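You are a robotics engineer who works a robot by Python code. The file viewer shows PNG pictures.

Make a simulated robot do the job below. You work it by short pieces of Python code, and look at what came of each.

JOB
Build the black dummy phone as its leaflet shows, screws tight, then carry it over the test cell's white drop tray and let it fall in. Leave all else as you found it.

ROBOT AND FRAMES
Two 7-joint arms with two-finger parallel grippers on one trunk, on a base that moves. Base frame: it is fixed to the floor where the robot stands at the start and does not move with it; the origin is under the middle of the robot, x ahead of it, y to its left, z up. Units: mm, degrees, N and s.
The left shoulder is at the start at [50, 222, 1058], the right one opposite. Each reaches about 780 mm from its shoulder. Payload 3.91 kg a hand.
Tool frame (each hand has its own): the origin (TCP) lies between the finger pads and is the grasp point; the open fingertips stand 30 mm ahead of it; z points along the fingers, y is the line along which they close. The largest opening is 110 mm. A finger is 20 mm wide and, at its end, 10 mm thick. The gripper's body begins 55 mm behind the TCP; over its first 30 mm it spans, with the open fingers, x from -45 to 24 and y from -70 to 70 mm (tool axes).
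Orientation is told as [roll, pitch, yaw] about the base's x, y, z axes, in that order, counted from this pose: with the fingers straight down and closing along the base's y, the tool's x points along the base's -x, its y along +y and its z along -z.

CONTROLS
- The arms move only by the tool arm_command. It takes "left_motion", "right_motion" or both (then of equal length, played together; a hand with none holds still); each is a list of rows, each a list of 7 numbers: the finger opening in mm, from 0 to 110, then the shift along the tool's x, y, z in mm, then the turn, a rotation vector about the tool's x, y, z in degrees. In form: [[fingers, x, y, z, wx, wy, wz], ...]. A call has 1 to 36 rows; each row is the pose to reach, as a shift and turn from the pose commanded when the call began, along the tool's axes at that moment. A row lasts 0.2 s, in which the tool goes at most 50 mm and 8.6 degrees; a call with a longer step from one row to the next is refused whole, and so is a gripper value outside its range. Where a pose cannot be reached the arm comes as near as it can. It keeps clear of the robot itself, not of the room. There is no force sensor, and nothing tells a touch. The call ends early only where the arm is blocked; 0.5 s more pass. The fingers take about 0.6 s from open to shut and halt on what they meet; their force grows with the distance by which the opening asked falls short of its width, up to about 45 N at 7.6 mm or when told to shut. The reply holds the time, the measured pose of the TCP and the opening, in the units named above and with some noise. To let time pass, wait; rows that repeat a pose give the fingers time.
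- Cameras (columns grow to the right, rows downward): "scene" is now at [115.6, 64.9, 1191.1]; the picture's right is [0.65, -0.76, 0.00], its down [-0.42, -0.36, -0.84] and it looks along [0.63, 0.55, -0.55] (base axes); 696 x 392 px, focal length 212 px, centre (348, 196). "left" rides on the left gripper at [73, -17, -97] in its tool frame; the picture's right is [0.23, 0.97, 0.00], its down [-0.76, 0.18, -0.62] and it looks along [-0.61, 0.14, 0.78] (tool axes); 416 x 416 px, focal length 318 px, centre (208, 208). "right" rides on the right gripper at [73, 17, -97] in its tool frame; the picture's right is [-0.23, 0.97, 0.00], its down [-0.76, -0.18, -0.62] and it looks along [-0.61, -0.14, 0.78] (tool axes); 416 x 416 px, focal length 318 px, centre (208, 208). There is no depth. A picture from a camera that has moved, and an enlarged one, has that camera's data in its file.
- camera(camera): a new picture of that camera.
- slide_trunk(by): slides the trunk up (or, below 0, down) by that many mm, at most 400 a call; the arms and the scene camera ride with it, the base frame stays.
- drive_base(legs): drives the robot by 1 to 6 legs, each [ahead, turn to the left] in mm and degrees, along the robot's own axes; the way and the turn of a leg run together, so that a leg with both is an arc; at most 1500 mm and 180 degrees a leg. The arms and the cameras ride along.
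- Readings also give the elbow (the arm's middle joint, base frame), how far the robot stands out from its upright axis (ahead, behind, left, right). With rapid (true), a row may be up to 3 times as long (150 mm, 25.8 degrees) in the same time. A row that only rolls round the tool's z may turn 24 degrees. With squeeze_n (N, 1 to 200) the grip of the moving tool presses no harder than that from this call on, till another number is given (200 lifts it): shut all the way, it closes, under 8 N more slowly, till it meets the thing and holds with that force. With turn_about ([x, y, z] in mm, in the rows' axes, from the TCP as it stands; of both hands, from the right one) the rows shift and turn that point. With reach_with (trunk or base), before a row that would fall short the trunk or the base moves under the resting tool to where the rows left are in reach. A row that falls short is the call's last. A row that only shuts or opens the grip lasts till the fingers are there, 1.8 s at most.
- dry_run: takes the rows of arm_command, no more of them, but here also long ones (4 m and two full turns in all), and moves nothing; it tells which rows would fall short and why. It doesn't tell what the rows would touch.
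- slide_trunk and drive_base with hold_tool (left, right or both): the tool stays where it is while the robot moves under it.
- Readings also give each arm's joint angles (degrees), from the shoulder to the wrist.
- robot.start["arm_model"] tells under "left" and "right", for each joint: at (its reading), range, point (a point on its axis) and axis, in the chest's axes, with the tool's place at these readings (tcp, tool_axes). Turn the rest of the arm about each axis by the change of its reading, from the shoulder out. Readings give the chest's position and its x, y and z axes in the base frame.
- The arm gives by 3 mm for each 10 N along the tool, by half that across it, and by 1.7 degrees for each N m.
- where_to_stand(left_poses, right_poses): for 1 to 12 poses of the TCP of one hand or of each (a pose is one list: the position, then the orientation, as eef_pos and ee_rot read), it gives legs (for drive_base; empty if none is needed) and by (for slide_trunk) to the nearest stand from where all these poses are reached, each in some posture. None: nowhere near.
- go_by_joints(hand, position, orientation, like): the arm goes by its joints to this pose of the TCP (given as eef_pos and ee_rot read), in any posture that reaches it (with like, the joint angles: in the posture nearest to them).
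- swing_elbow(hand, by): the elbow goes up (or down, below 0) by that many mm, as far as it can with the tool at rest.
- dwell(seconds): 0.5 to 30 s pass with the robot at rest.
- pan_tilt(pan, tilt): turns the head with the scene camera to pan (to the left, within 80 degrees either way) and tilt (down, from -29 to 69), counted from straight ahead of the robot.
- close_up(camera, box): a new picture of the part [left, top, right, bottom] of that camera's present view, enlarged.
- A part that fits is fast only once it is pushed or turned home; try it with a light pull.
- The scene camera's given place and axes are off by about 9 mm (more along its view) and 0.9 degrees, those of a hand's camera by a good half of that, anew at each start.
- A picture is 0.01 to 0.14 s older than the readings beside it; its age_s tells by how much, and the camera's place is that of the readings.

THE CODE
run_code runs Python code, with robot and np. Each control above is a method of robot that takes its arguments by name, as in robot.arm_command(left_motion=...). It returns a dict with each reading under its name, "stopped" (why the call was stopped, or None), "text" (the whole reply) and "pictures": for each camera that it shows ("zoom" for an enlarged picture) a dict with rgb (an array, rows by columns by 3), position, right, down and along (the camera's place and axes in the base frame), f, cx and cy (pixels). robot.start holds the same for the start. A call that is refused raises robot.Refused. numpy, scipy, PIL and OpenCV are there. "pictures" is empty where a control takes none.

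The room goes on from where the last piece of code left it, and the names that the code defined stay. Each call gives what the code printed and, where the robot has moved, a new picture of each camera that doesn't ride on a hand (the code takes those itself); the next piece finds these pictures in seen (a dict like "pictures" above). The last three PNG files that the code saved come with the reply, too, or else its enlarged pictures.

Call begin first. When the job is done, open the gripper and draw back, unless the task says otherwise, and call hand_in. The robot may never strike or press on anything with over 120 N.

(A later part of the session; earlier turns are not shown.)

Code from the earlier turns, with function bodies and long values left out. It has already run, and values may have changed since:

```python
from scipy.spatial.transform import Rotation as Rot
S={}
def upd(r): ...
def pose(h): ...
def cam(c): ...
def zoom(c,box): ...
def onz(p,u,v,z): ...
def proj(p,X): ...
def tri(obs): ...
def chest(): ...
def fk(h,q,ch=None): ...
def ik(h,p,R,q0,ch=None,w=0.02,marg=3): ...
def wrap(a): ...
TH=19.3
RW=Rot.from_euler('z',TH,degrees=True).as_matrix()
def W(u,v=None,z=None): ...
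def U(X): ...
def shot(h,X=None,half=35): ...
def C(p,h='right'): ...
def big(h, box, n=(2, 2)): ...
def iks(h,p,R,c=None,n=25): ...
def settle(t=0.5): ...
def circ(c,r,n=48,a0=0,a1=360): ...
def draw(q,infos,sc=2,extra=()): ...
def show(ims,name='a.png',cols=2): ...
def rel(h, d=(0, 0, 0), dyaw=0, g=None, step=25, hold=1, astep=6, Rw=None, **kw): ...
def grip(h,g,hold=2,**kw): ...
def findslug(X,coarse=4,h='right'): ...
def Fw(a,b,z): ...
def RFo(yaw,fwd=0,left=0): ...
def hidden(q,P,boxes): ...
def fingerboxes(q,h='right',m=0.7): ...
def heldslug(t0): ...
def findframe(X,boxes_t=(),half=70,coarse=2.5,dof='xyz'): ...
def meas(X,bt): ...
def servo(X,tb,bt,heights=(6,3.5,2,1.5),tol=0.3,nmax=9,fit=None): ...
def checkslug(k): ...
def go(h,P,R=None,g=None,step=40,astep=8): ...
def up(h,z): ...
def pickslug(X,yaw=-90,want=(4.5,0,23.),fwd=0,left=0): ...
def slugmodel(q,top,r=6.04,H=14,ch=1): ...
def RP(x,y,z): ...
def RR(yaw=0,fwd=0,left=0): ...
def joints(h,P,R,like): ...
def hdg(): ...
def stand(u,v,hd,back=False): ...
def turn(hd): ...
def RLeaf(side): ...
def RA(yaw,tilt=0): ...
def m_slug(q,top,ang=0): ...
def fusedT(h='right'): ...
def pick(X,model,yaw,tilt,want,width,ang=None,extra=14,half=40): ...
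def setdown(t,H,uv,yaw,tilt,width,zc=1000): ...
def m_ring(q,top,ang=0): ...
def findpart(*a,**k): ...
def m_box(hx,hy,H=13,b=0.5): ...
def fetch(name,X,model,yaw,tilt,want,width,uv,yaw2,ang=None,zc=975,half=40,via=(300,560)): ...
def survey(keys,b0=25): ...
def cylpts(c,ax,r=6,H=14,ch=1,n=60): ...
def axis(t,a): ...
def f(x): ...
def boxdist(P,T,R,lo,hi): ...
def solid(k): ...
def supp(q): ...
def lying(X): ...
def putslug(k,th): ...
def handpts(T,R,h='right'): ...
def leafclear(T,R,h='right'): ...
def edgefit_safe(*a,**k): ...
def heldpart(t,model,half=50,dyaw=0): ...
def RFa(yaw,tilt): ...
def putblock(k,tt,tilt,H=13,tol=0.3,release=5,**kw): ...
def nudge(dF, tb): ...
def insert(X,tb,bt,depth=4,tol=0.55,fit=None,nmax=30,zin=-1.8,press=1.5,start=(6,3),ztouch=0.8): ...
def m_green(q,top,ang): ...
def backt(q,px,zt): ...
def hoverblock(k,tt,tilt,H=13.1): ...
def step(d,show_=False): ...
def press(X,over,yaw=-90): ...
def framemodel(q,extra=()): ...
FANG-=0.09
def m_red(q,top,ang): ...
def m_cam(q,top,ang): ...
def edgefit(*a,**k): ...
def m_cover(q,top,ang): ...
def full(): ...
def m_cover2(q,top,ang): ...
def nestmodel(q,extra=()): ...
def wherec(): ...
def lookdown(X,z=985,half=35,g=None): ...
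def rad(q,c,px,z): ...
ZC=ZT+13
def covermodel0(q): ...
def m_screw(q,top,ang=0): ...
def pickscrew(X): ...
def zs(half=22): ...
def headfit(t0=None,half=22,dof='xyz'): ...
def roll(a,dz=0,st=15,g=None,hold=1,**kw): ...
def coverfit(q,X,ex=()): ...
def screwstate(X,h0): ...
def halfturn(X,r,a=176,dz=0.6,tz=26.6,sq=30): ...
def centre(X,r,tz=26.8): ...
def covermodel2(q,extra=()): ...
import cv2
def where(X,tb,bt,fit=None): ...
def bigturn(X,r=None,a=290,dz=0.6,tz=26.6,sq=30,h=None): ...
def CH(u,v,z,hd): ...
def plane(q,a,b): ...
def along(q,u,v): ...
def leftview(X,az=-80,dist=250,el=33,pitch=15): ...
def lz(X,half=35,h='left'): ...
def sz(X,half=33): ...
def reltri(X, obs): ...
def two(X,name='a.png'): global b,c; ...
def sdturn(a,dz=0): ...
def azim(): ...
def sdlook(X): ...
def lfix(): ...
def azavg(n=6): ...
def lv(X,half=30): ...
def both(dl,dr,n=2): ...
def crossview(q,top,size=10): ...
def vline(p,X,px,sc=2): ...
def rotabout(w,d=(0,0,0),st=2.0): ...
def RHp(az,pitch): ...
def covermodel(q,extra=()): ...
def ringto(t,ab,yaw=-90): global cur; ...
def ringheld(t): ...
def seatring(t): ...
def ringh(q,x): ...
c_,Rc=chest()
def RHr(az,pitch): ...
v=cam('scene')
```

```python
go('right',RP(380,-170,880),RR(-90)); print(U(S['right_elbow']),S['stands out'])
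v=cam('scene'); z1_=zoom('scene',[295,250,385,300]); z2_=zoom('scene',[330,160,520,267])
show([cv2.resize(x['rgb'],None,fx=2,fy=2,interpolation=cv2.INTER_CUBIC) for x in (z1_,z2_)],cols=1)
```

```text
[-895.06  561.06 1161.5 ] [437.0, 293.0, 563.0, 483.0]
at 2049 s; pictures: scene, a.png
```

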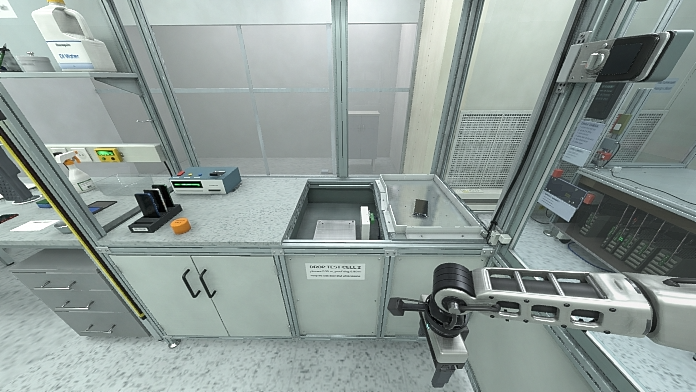

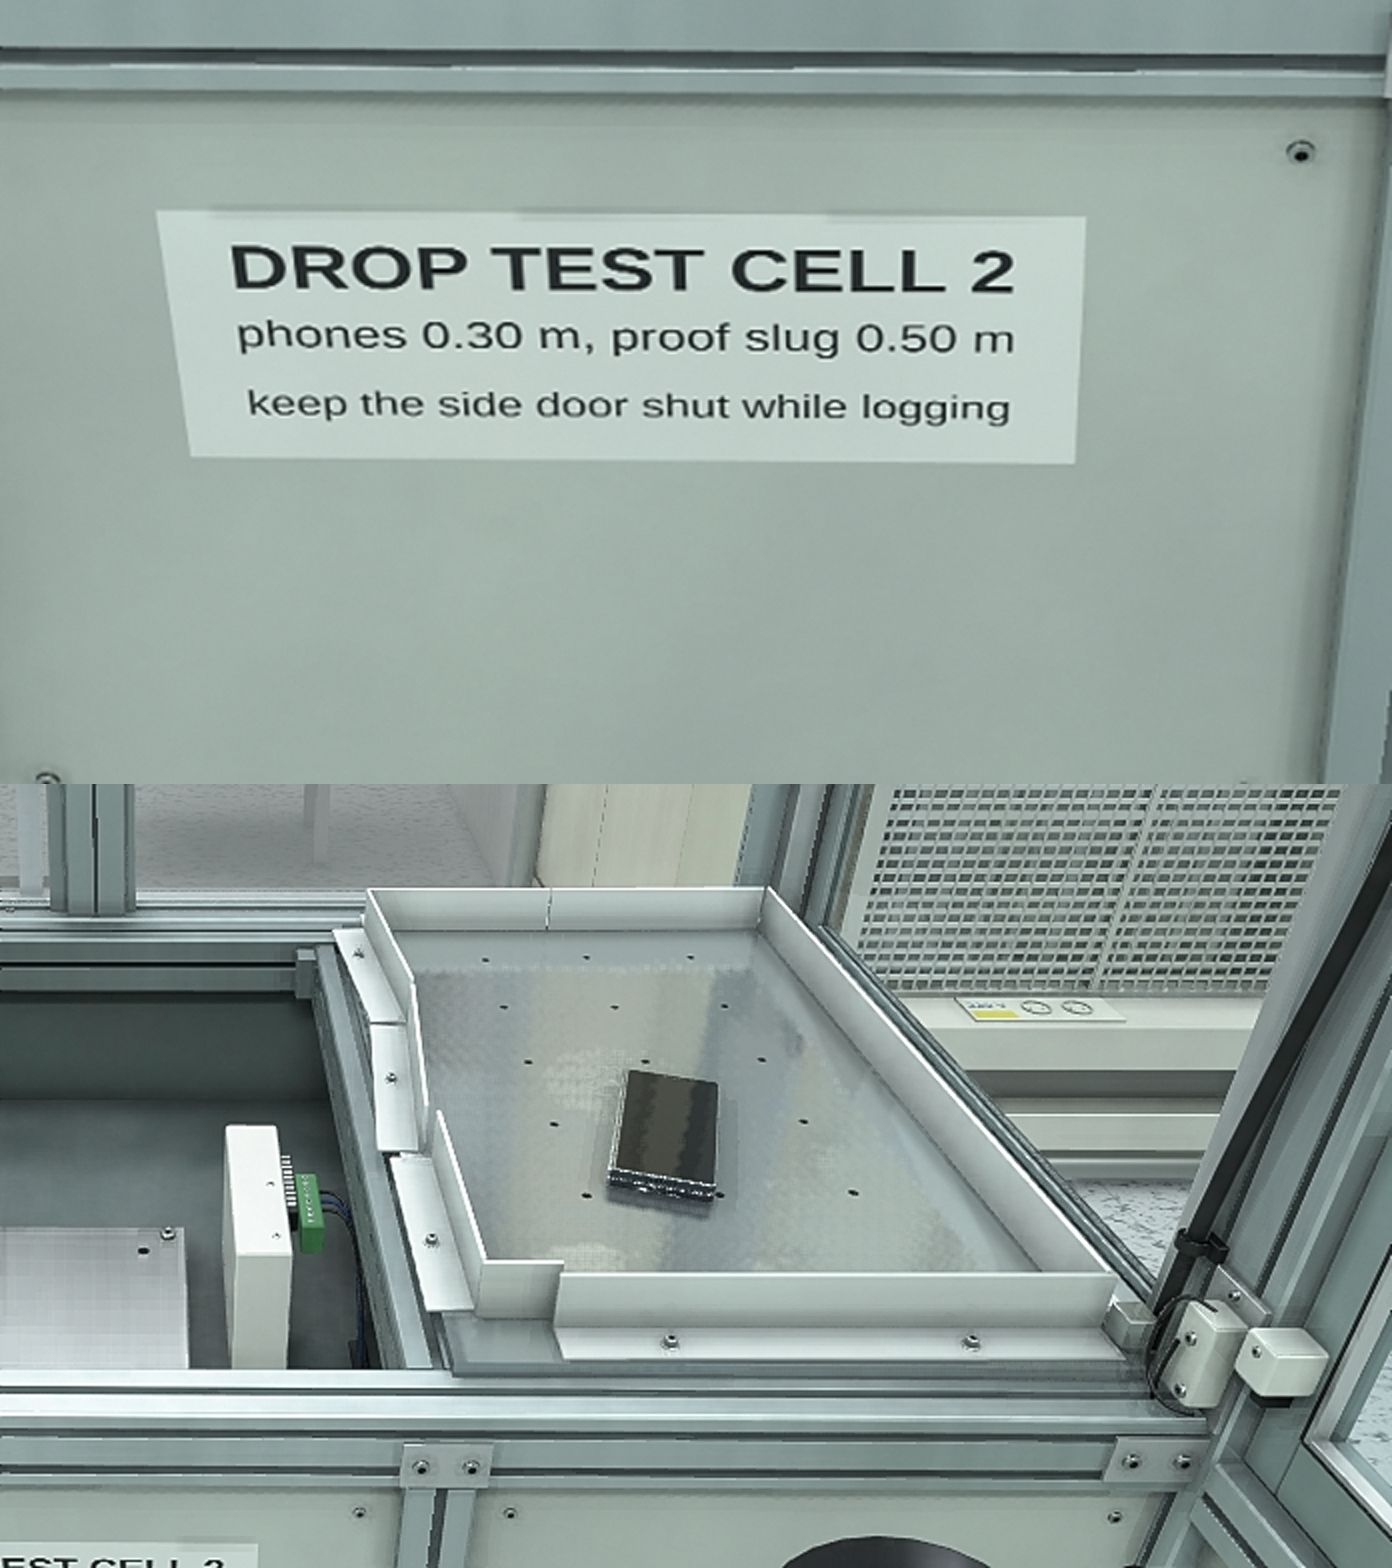

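```python
za=z2_
upd(robot.drive_base(legs=[[300,0]])); print(U(S['chest position']),hdg(),U(S['right_elbow']),U(S['right_eef_pos']),S['stands out'])
upd(robot.pan_tilt(pan=-25,tilt=35)); v=cam('scene'); u_,v_=proj(v,W(-1720,515,815)); zb=zoom('scene',[u_-135,v_-76,u_+135,v_+76])
show([cv2.resize(zb['rgb'],None,fx=2,fy=2,interpolation=cv2.INTER_CUBIC)],cols=1)
```

```text
[-928.35  145.3  1229.2 ] -180.38309817310514 [-1186.93   564.2   1163.7 ] [-1307.44   317.79   879.4 ] [437.0, 293.0, 563.0, 483.0]
at 2053 s; pictures: scene, a.png
```

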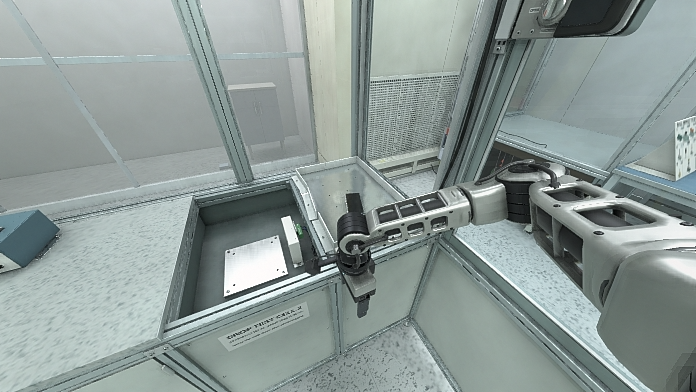

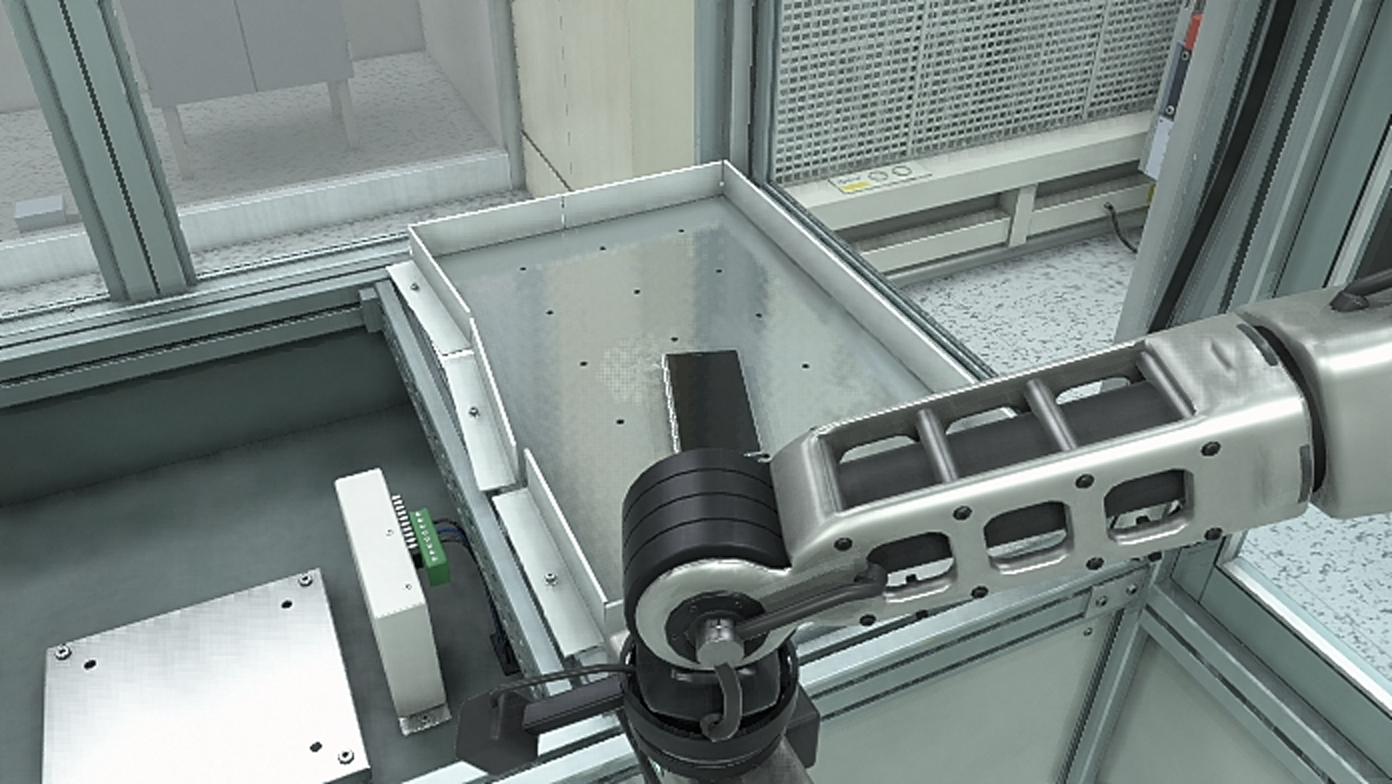

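```python
HA=[(486,176),(586,173),(690,173),(504,223),(615,223),(724,222),(528,278),(645,277),(762,275),(554,340),(803,337),(366,104),(768,103),(630,287),(717,297)]
HB=[(523,269),(603,248),(681,231),(549,312),(637,292),(719,270),(583,363),(674,339),(759,315),(620,421),(806,366),(410,226),(725,160),(667,354),(737,350)]
for a,b_ in zip(HA,HB):
    P_,e_=tri([(za,a[0]/2,a[1]/2),(zb,b_[0]/2,b_[1]/2)]); print(U(P_),e_)
for nm,a,z in [('phone near L',(610,389),818),('phone near R',(715,398),818),('front rim L',(562,488),850),('front rim R',(1115,488),850),('left rim',(482,477),850),('left rim mid',(415,200),850),('frame front',(700,640),820)]: print(nm,U(onz(za,a[0]/2,a[1]/2,z)))
go('right',RP(370,-170,1060),RR(-90))
```

```text
[-1955.98   445.28   828.47] [1.91, 1.91]
[-1966.71   532.41   825.83] [1.52, 1.52]
[-1971.32   621.62   823.04] [1.95, 1.95]
[-1882.36   445.02   821.35] [1.89, 1.89]
[-1880.45   532.63   821.66] [2.01, 2.01]
[-1892.56   625.26   816.28] [1.2, 1.2]
[-1795.49   444.53   818.83] [1.58, 1.58]
[-1797.64   532.5    817.87] [1.81, 1.81]
[-1804.69   623.09   815.09] [2.01, 2.01]
[-1709.84   443.18   816.1 ] [1.52, 1.52]
[-1715.52   620.21   814.1 ] [1.31, 1.31]
[-1993.07   348.97   878.38] [0.19, 0.19]
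[-2036.89   705.23   859.57] [1.64, 1.64]
[-1767.88   511.7    825.91] [1.52, 1.52]
[-1735.73   562.64   835.2 ] [1.49, 1.49]
phone near L [-1643.85   465.18   818.  ]
phone near R [-1632.5    530.76   818.  ]
front rim L [-1491.05   390.84   850.  ]
front rim R [-1488.84   702.13   850.  ]
left rim [-1501.85   347.97   850.  ]
left rim mid [-1865.92   371.     850.  ]
frame front [-1399.14   443.49   820.  ]
at 2055 s; pictures: scene
```

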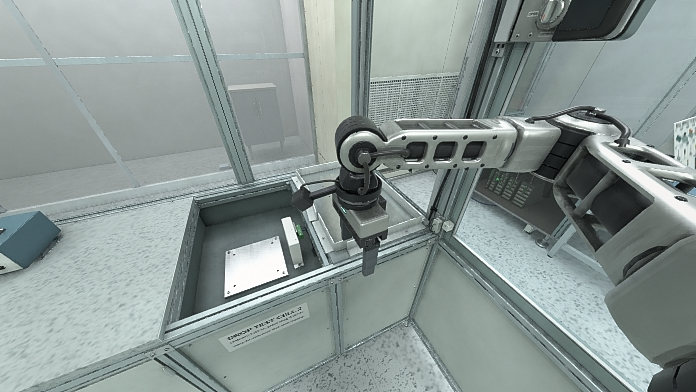

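```python
def Rdrop(az,tilt): return RHp(az,90-tilt)
for tilt in (30,40):
  for st in [(-1060,250,1220,205),(-1060,280,1220,215),(-1060,200,1220,200),(-1060,250,1150,210)]:
    for az in (180,170):
        R=Rdrop(az,tilt); P=W(-1910,530,815+300+12)-R@[0,0,14]
        o=iks('right',P,R,CH(*st),n=6); print(tilt,st,az,[(np.round(a[0]).tolist(),round(a[1]),np.round(a[2]).tolist()) for a in o[:1]])
```

```text
30 (-1060, 250, 1220, 205) 180 []
30 (-1060, 250, 1220, 205) 170 []
30 (-1060, 280, 1220, 215) 180 []
30 (-1060, 280, 1220, 215) 170 []
30 (-1060, 200, 1220, 200) 180 []
30 (-1060, 200, 1220, 200) 170 []
30 (-1060, 250, 1150, 210) 180 []
30 (-1060, 250, 1150, 210) 170 []
40 (-1060, 250, 1220, 205) 180 []
40 (-1060, 250, 1220, 205) 170 []
40 (-1060, 280, 1220, 215) 180 [([97.0, 24.0, 85.0, 41.0, -71.0, -62.0, 145.0], 27, [-1523.0, 400.0, 1253.0])]
40 (-1060, 280, 1220, 215) 170 [([92.0, 63.0, -75.0, 42.0, -118.0, 65.0, 25.0], 40, [-1501.0, 554.0, 1229.0])]
40 (-1060, 200, 1220, 200) 180 []
40 (-1060, 200, 1220, 200) 170 []
40 (-1060, 250, 1150, 210) 180 []
40 (-1060, 250, 1150, 210) 170 []
at 2055 s; pictures: none, as the robot has not moved
```

```python
TILT=45; Rg=RFo(-90,0,TILT); print(np.round(RW.T@Rg,2)); gp=np.array([0,0,16.]); Pg=Fw(0,0,ZC-7)-Rg@gp
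print(U(Pg),leafclear(Pg,Rg),'lowest finger corner',(Pg+Rg@[-10,0,30])[2],'body corner',U(Pg+Rg@[-45,0,-55]))
for st in [(-340,145,1200,20),(-340,145,1200,30)]:
    o=iks('right',Pg,Rg,CH(*st),n=8); print(st,[(np.round(a[0]).tolist(),round(a[1]),np.round(a[2]).tolist()) for a in o[:3]])
for st in [(-1075,290,1220,212),(-1075,250,1220,210)]:
    for az in (180,170):
        R=Rdrop(az,TILT); P=W(-1915,530,815+300+12)-R@gp
        o=iks('right',P,R,CH(*st),n=8); print(st,az,[(np.round(a[0]).tolist(),round(a[1]),np.round(a[2]).tolist()) for a in o[:2]])
go('right',RP(380,-60,1080),RR(-90)); print(S['stands out'])
upd(robot.drive_base(legs=[[-585,0]])); print(U(S['chest position']),hdg())
```

```text
[[ 0.01  1.    0.01]
 [ 0.71 -0.02  0.71]
 [ 0.71  0.   -0.71]]
[112.61 381.79 900.71] (29.0, 907.8) lowest finger corner 872.4294372515228 body corner [111.5  311.09 907.78]
(-340, 145, 1200, 20) [([79.0, 18.0, -106.0, 81.0, -93.0, 24.0, -6.0], 41, [74.0, -19.0, 1140.0]), ([52.0, 16.0, -65.0, 81.0, -116.0, 51.0, -17.0], 39, [24.0, -28.0, 1025.0]), ([81.0, 17.0, -110.0, 81.0, -91.0, 22.0, -6.0], 37, [75.0, -15.0, 1149.0])]
(-340, 145, 1200, 30) [([48.0, 30.0, -63.0, 93.0, -119.0, 49.0, -9.0], 45, [57.0, -36.0, 1027.0]), ([46.0, 29.0, -61.0, 93.0, -120.0, 50.0, -10.0], 44, [53.0, -35.0, 1022.0]), ([23.0, 1.0, -17.0, 93.0, 36.0, -79.0, 143.0], 24, [-70.0, 46.0, 934.0])]
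(-1075, 290, 1220, 212) 180 [([80.0, 64.0, -59.0, 53.0, -121.0, 62.0, 19.0], 43, [-1496.0, 595.0, 1205.0]), ([76.0, 63.0, -50.0, 53.0, -125.0, 64.0, 18.0], 39, [-1498.0, 591.0, 1195.0])]
(-1075, 290, 1220, 212) 170 [([92.0, 12.0, 82.0, 53.0, 112.0, 57.0, -27.0], 35, [-1521.0, 367.0, 1235.0]), ([82.0, 15.0, 61.0, 53.0, 131.0, 66.0, -21.0], 33, [-1524.0, 383.0, 1188.0])]
(-1075, 250, 1220, 210) 180 [([80.0, 62.0, -55.0, 46.0, -120.0, 61.0, 11.0], 44, [-1491.0, 561.0, 1204.0]), ([77.0, 61.0, -49.0, 46.0, -123.0, 62.0, 10.0], 41, [-1492.0, 558.0, 1198.0])]
(-1075, 250, 1220, 210) 170 [([99.0, 15.0, 94.0, 48.0, 100.0, 50.0, -31.0], 38, [-1520.0, 364.0, 1264.0]), ([94.0, 16.0, 84.0, 48.0, -70.0, -55.0, 151.0], 21, [-1522.0, 363.0, 1242.0])]
[435.0, 293.0, 564.0, 398.0]
[-332.15  141.96 1235.2 ] -180.127580211157
at 2060 s; pictures: scene
```

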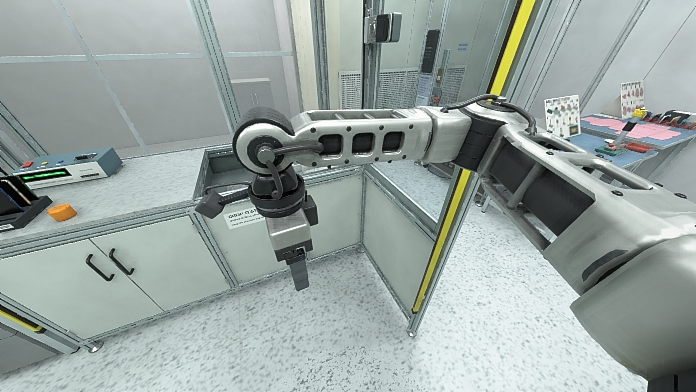

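```python
v=seen['scene']; print('wing foot',U(onz(v,413,336,0)),'cell corner foot',U(onz(v,360,250,20)))
upd(robot.drive_base(legs=[[20,0],[0,100]])); print(U(S['chest position']),hdg())
upd(robot.drive_base(legs=[[0,float(wrap(20-hdg()))]])); print(U(S['chest position']),hdg(),U(S['right_eef_pos']),U(S['left_eef_pos']),U(S['left_elbow']))
upd(robot.pan_tilt(pan=10,tilt=45)); print(S['right_joint angles'])
```

```text
wing foot [-792.04  751.62    0.  ] cell corner foot [-1469.16   760.53    20.  ]
[-351.56  142.19 1235.3 ] -79.84579899093123
[-351.5   142.06 1235.3 ] 20.991197735987488 [  25.04  221.58 1079.5 ] [-179.    616.19 1276.1 ] [-438.69  642.82 1338.1 ]
[92.5, 27.6, -86.1, 110.0, -86.3, 93.9, -7.7]
at 2071 s; pictures: scene
```

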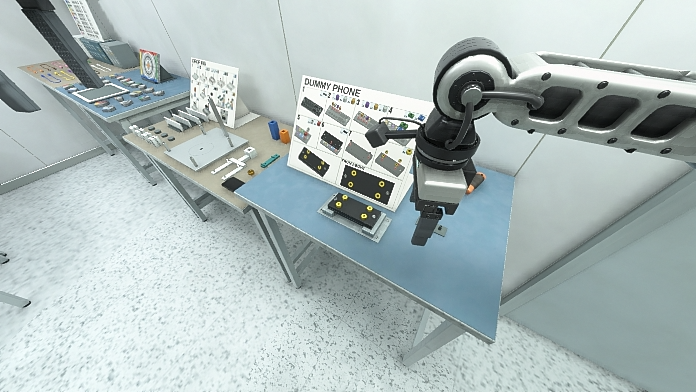

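```python
go('right',Pg+[0,0,110],Rg,g=80,astep=6); print(S['right_joint angles'],U(S['right_elbow']))
go('right',Pg+[0,0,45],Rg,step=20)
q=C(big('right',[0,0,416,416],(2,2))); x,I=coverfit(q,Fw(0,0,ZC)); print(x,I['rms'],I['n'],I['of'],S['right_joint angles'],U(S['right_elbow']))
show([draw(q,[I],1)],cols=1)
```

```text
[70.0, 21.1, -78.7, 85.8, -103.1, 47.7, -8.0] [  58.04  -33.36 1134.8 ]
[-1.77 -0.75  0.01 -0.11] 0.02 345 370 [63.5, 20.2, -80.9, 80.4, -105.4, 41.0, -13.1] [  43.38  -30.13 1110.4 ]
at 2076 s; pictures: scene, a.png
```

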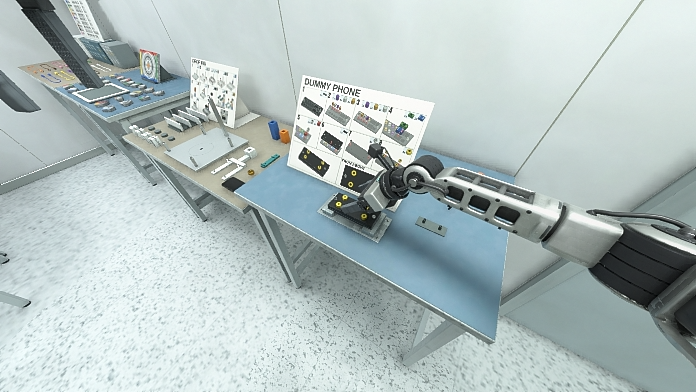

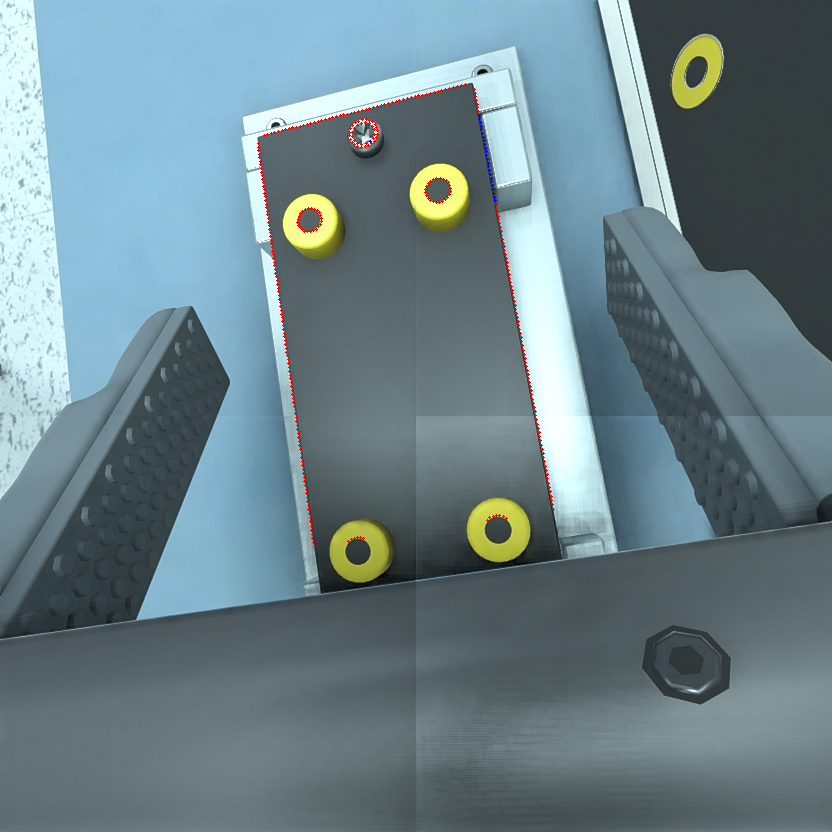

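```python
Pg2=Pg+x[:3]
go('right',Pg2+[0,0,15],Rg,g=76,step=10); rel('right',Pg2-fusedT(),step=4); settle(); print(fusedT()-Pg2)
ims=[shot('right')['rgb']]
print('opening',grip('right',0,4,squeeze_n=200)); ims.append(shot('right')['rgb'])
rel('right',[0,0,10],step=2); rel('right',[0,0,50],step=12); settle(); print(S['right_opening']); ims.append(shot('right')['rgb'])
p0=cam('scene'); u_,v_=proj(p0,Fw(0,0,925)); a=zoom('scene',[u_-62,v_-35,u_+62,v_+35])
show(ims,cols=3); show([cv2.resize(a['rgb'],None,fx=2,fy=2,interpolation=cv2.INTER_CUBIC)],'b.png',1)
```

```text
[-0.37 -0.37  2.31]
opening 58.0
58.0
at 2084 s; pictures: scene, a.png, b.png
```

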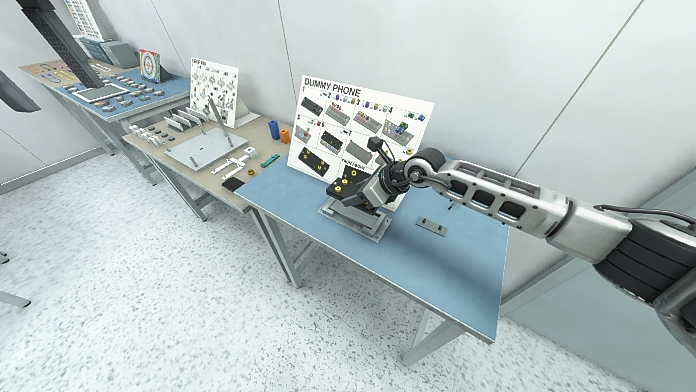

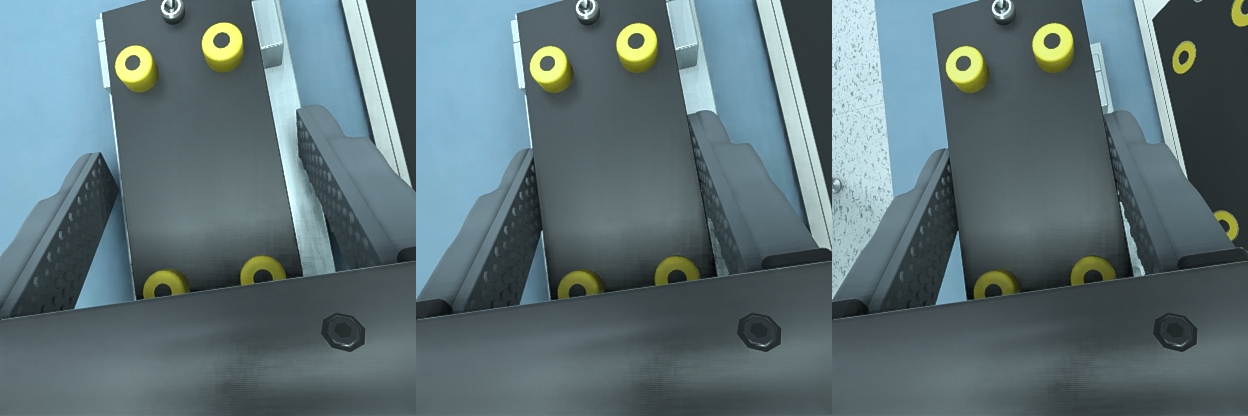

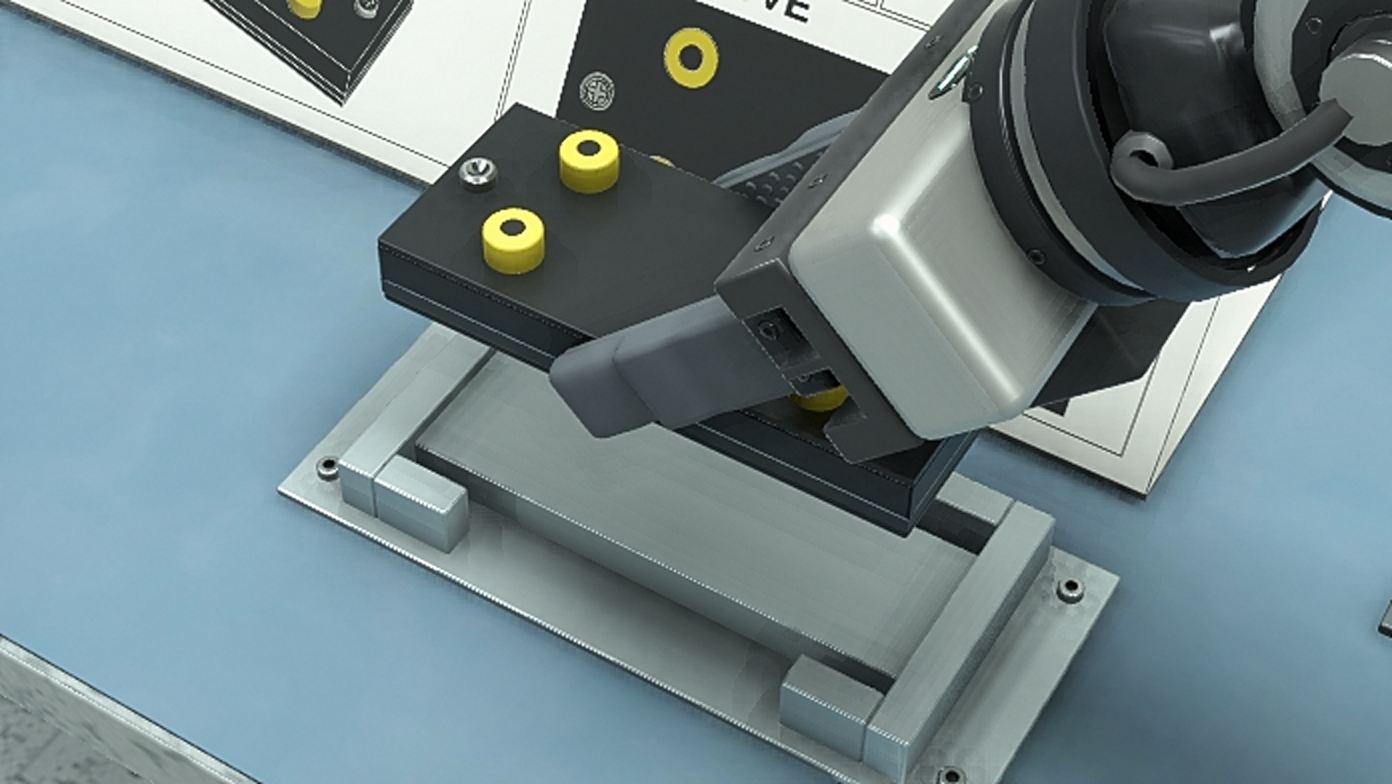

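```python
rel('right',RW@[-30,0,100],step=25); settle()
def Rcar(azr): return chest()[1]@RW.T@RHp(azr,90-TILT)
print(np.round(Rot.from_matrix(pose('right')[1].T@RHp(90+FANG-TH,90-TILT)).as_rotvec(degrees=True),1),FANG,TH)
go('right',RP(440,90,1110),Rcar(65),step=30); print(S['right_joint angles'],S['stands out'],np.round(chest()[1].T@(np.array(S['right_elbow'])-chest()[0])),S['right_opening'])
upd(robot.drive_base(legs=[[0,float(wrap(-90-hdg()))]])); print(U(S['chest position']),hdg())
upd(robot.drive_base(legs=[[-105,0]])); print(U(S['chest position']),hdg())
upd(robot.drive_base(legs=[[0,float(wrap(180-hdg()))]])); print(U(S['chest position']),hdg(),S['stands out'],S['right_opening'])
upd(robot.pan_tilt(pan=-10,tilt=28))
```

```text
[-0.2 -0.3  0. ] 18.400000000000002 19.3
[78.9, 20.6, -76.2, 105.7, -112.2, 59.4, 20.7] [488.0, 293.0, 565.0, 368.0] [ 329. -309.  -50.] 58.0
[-351.22  141.64 1236.1 ] -89.64925911599111
[-352.33  244.38 1235.8 ] -89.7143971010225
[-352.51  244.77 1235.8 ] -181.54812525746152 [488.0, 293.0, 565.0, 368.0] 58.0
at 2132 s; pictures: scene
```

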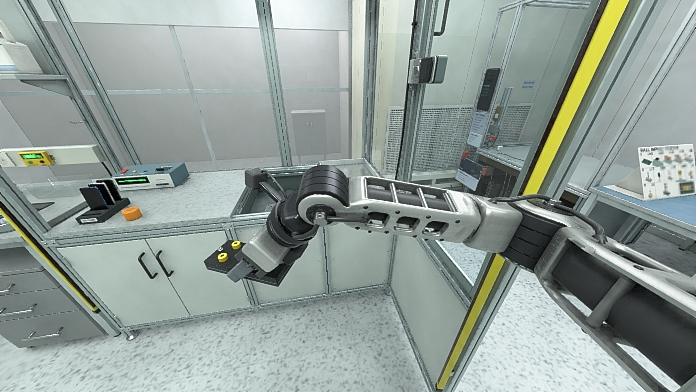

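```python
upd(robot.drive_base(legs=[[0,float(wrap(180-hdg()))],[490,0]])); print(U(S['chest position']),hdg(),U(S['right_eef_pos']),U(S['right_elbow']),S['right_opening'])
upd(robot.pan_tilt(pan=5,tilt=15)); v=cam('scene')
show([cv2.resize(v['rgb'],None,fx=2,fy=2,interpolation=cv2.INTER_CUBIC)],cols=1)
```

```text
[-843.97  245.55 1234.7 ] -180.127580211157 [-1285.03   156.09  1109.3 ] [-1174.81   556.15  1184.9 ] 58.0
at 2143 s; pictures: scene, a.png
```

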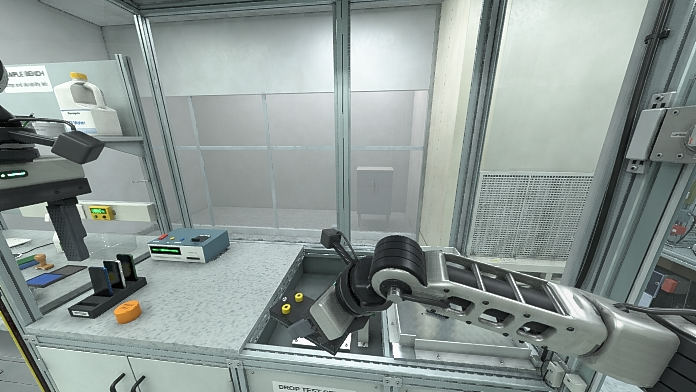

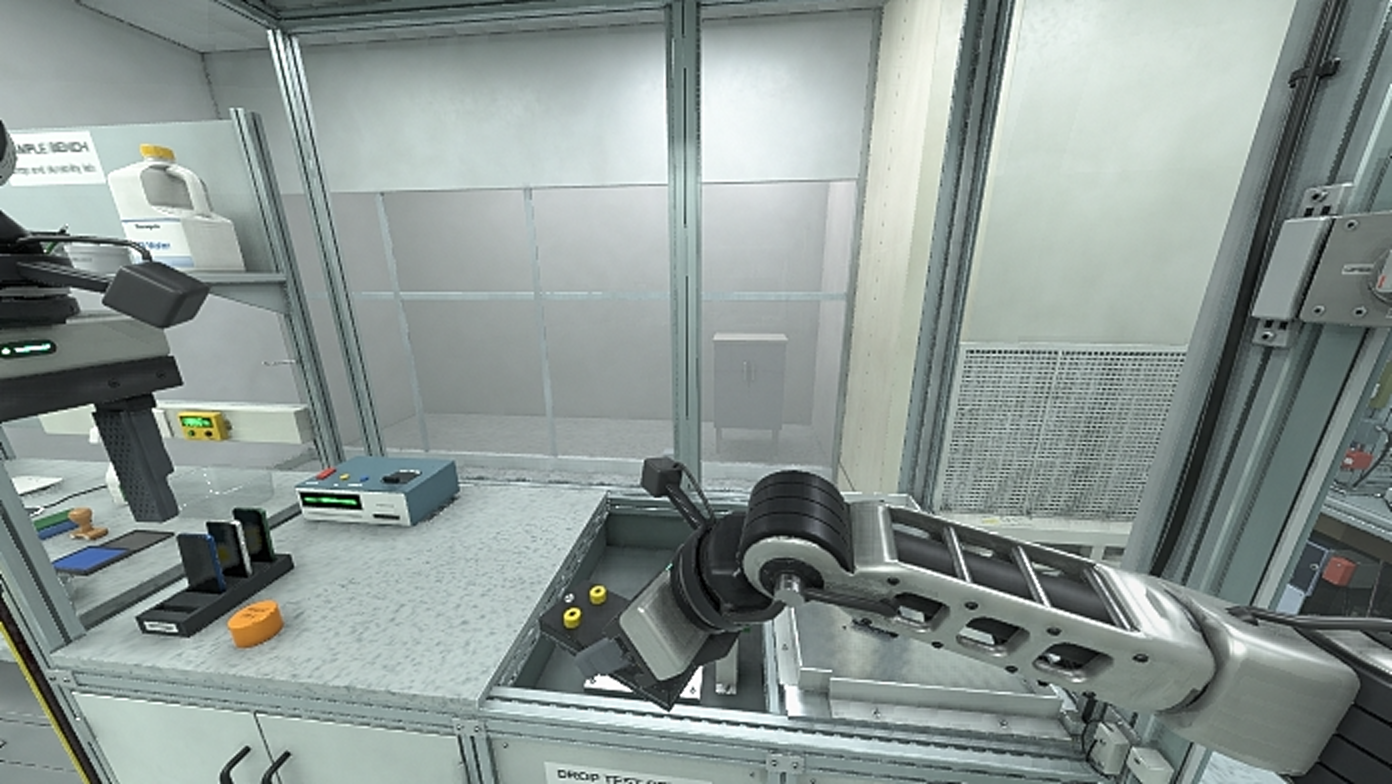

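```python
r=upd(robot.drive_base(legs=[[222,0]])); print(r.get('stopped'),U(S['chest position']),hdg())
r=upd(robot.drive_base(legs=[[0,30]])); print(r.get('stopped'),U(S['chest position']),hdg(),U(S['right_eef_pos']),U(S['right_elbow']))
upd(robot.pan_tilt(pan=-45,tilt=35))
gp=np.array([0,0,17.]); path=[(-1600,20,250),(-1720,150,225),(-1830,330,200),(-1880,450,188),(-1912,530,180)]
q_=np.array(S['right_joint angles'],float)
for u_,v_,az in path:
    R=Rdrop(az,TILT); q_,e_=ik('right',W(u_,v_,1128)-R@gp,R,q_); print(np.round(q_),round(e_,1),np.round(U(fk('right',q_)[2][3])))
```

```text
None [-1068.63   246.66  1235.1 ] -180.20005206666502
None [-1066.74   246.    1235.9 ] -150.25306498103262 [-1404.94   -50.48  1109.9 ] [-1506.17   352.1   1187.7 ]
[  82.   37.  -71.   97. -109.   61.   19.] 0.0 [-1516.   436.  1206.]
[  81.   52.  -70.   94. -115.   62.   28.] 0.0 [-1502.   511.  1211.]
[  80.   63.  -69.   80. -116.   61.   28.] 0.0 [-1478.   565.  1218.]
[  81.   66.  -68.   63. -114.   58.   20.] 0.0 [-1471.   575.  1222.]
[  84.   62.  -67.   44. -113.   56.   11.] 0.0 [-1482.   558.  1228.]
at 2160 s; pictures: scene
```

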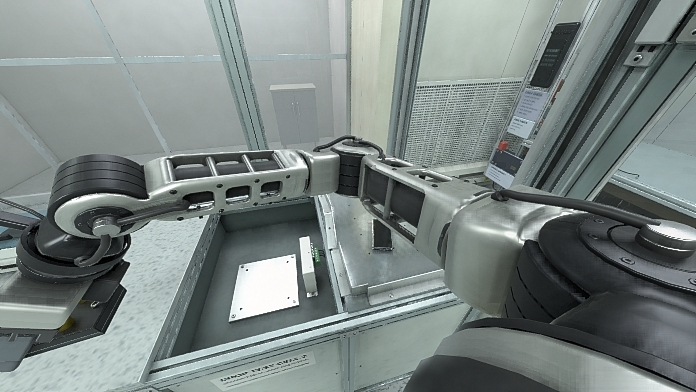

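```python
views=[]
for i,(u_,v_,az) in enumerate(path):
    R=Rdrop(az,TILT); e_=go('right',W(u_,v_,1128)-R@gp,R,step=30,astep=5); el=U(S['right_elbow']); print(round(e_,1),el,S['right_joint angles'],S['right_opening'])
    assert e_<8 and el[1]<630
    if i>=2: views.append(C(big('right',[0,0,416,416],(2,2))))
show([views[1]['rgb'],views[2]['rgb']])
```

```text
2.6 [-1515.51   435.26  1203.6 ] [80.9, 36.7, -70.1, 96.4, -109.4, 62.2, 18.8] 58.0
1.7 [-1499.33   509.59  1207.8 ] [80.6, 51.7, -69.2, 93.6, -114.8, 63.0, 27.7] 58.0
2.9 [-1479.     563.71  1215.6 ] [79.1, 63.0, -66.4, 80.0, -117.3, 61.9, 27.6] 58.0
2.1 [-1473.13   575.96  1215.7 ] [78.7, 65.4, -63.9, 63.2, -115.4, 58.9, 19.8] 58.0
1.1 [-1482.3    557.03  1221.3 ] [81.9, 61.6, -62.4, 44.0, -115.1, 56.9, 10.7] 58.0
at 2171 s; pictures: scene, a.png
```

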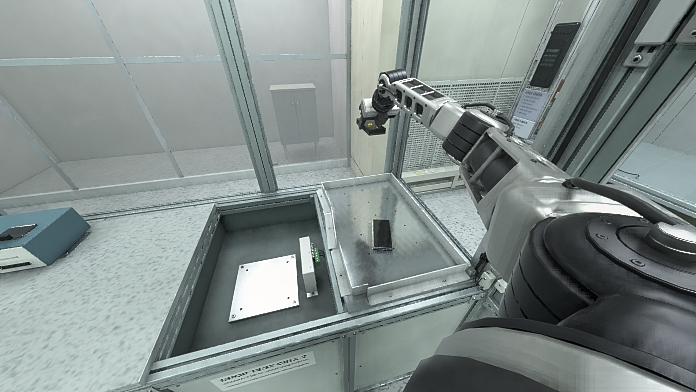

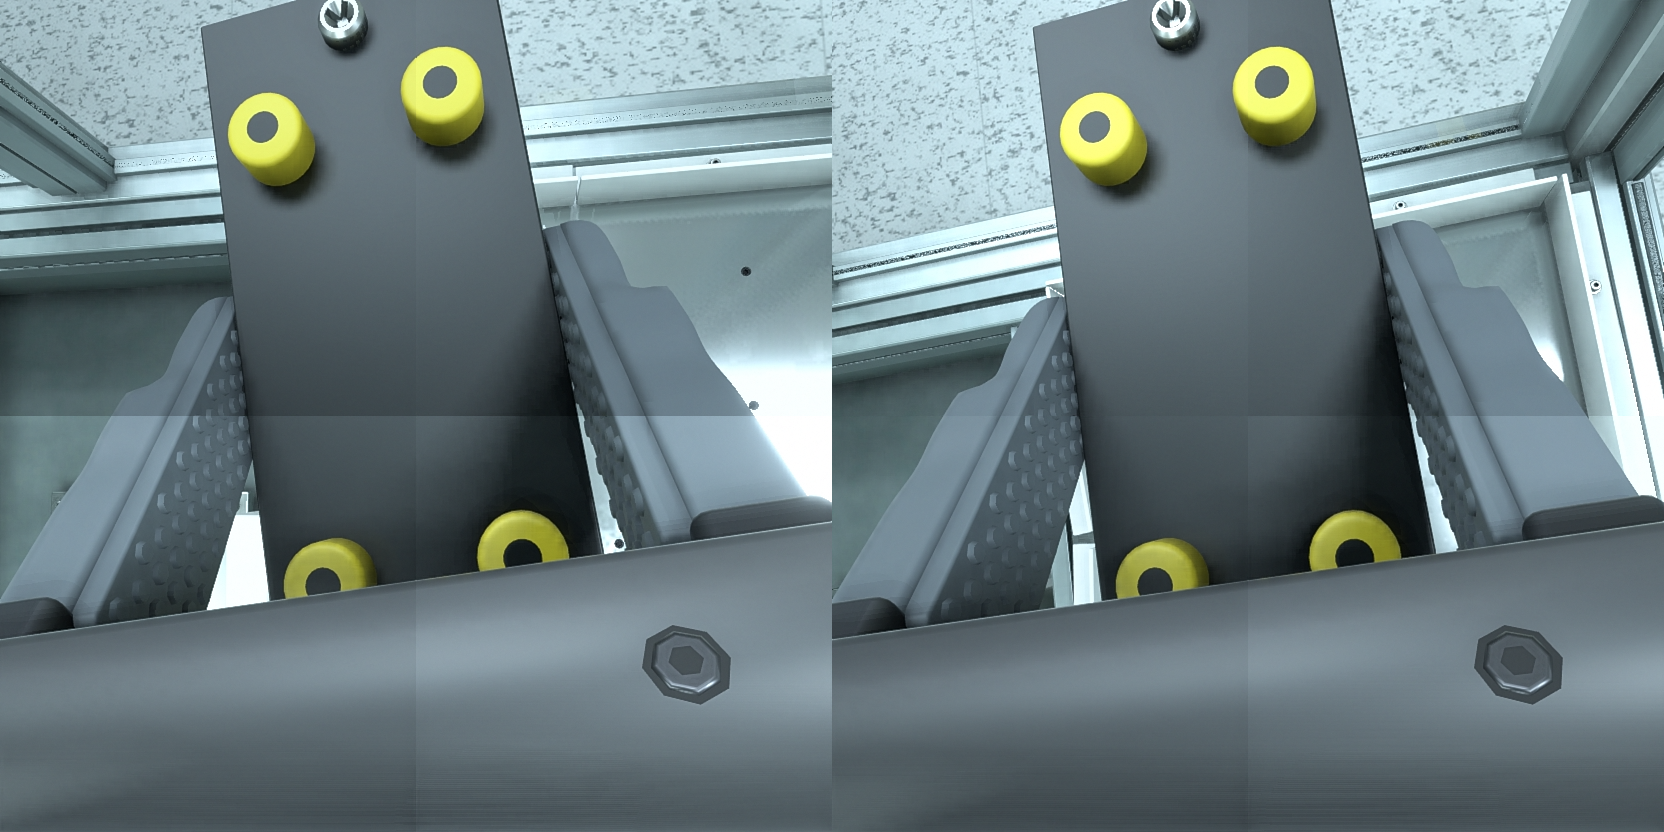

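```python
v0=cam('scene'); u_,v_=proj(v0,W(-1780,530,830)); zc=zoom('scene',[u_-124,v_-70,u_+124,v_+70])
P_,e_=tri([(views[1],714,162),(views[2],568,205)]); print('bolt',U(P_),e_)
for p_ in [(745,271),(754,405),(619,544)]: print('hole',U(onz(views[1],*p_,812)))
for p_ in [(548,215),(733,176),(780,430)]: print('rim',U(onz(views[2],*p_,852)))
q=C(shot('right')); Pc=q['T']+q['R']@gp; print('phone centre',U(Pc),np.round(RW.T@q['R'],3))
im=cv2.resize(zc['rgb'],None,fx=2,fy=2,interpolation=cv2.INTER_CUBIC).copy()
pts=[Pc*[1,1,0]+[0,0,812]+RW@[a,b_,0] for a,b_ in((70,29),(70,-29),(-70,-29),(-70,29))]
cv2.polylines(im,[np.int32(proj(zc,np.array(pts))*2)],True,(255,0,0),1)
for p_ in [(745,271),(754,405),(619,544)]: a=proj(zc,onz(views[1],*p_,812))*2; cv2.circle(im,(int(a[0]),int(a[1])),3,(0,255,0),-1)
show([im],cols=1)
```

```text
bolt [-2071.47   613.     787.38] [0.63, 0.63]
hole [-1984.88   619.25   812.  ]
hole [-1897.72   618.56   812.  ]
hole [-1811.56   531.97   812.  ]
rim [-2040.36   590.92   852.  ]
rim [-2039.76   700.84   852.  ]
rim [-1886.38   695.01   852.  ]
phone centre [-1910.61   529.54  1128.  ] [[-0.71 -0.   -0.7 ]
 [ 0.    1.   -0.01]
 [ 0.7  -0.   -0.71]]
at 2171 s; pictures: a.png
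```

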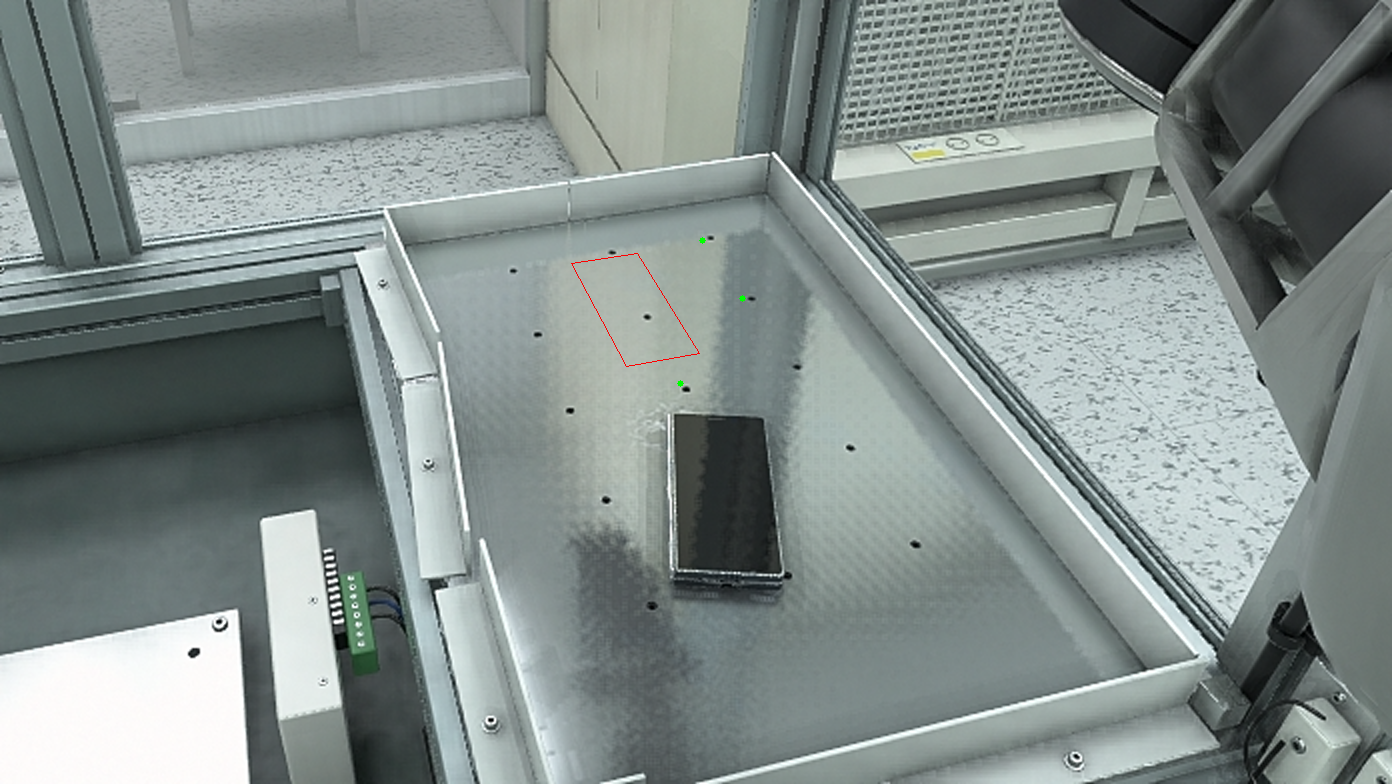

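```python
settle(1.0)
print('opening',grip('right',100,3)); settle(1.5)
v0=cam('scene'); u_,v_=proj(v0,W(-1780,530,830)); zd=zoom('scene',[u_-124,v_-70,u_+124,v_+70])
qd=C(big('right',[0,0,416,416],(2,2)))
show([cv2.resize(zd['rgb'],None,fx=2,fy=2,interpolation=cv2.INTER_CUBIC)],cols=1); show([qd['rgb']],'b.png',1)
```

```text
opening 99.9
at 2175 s; pictures: scene, a.png, b.png
```

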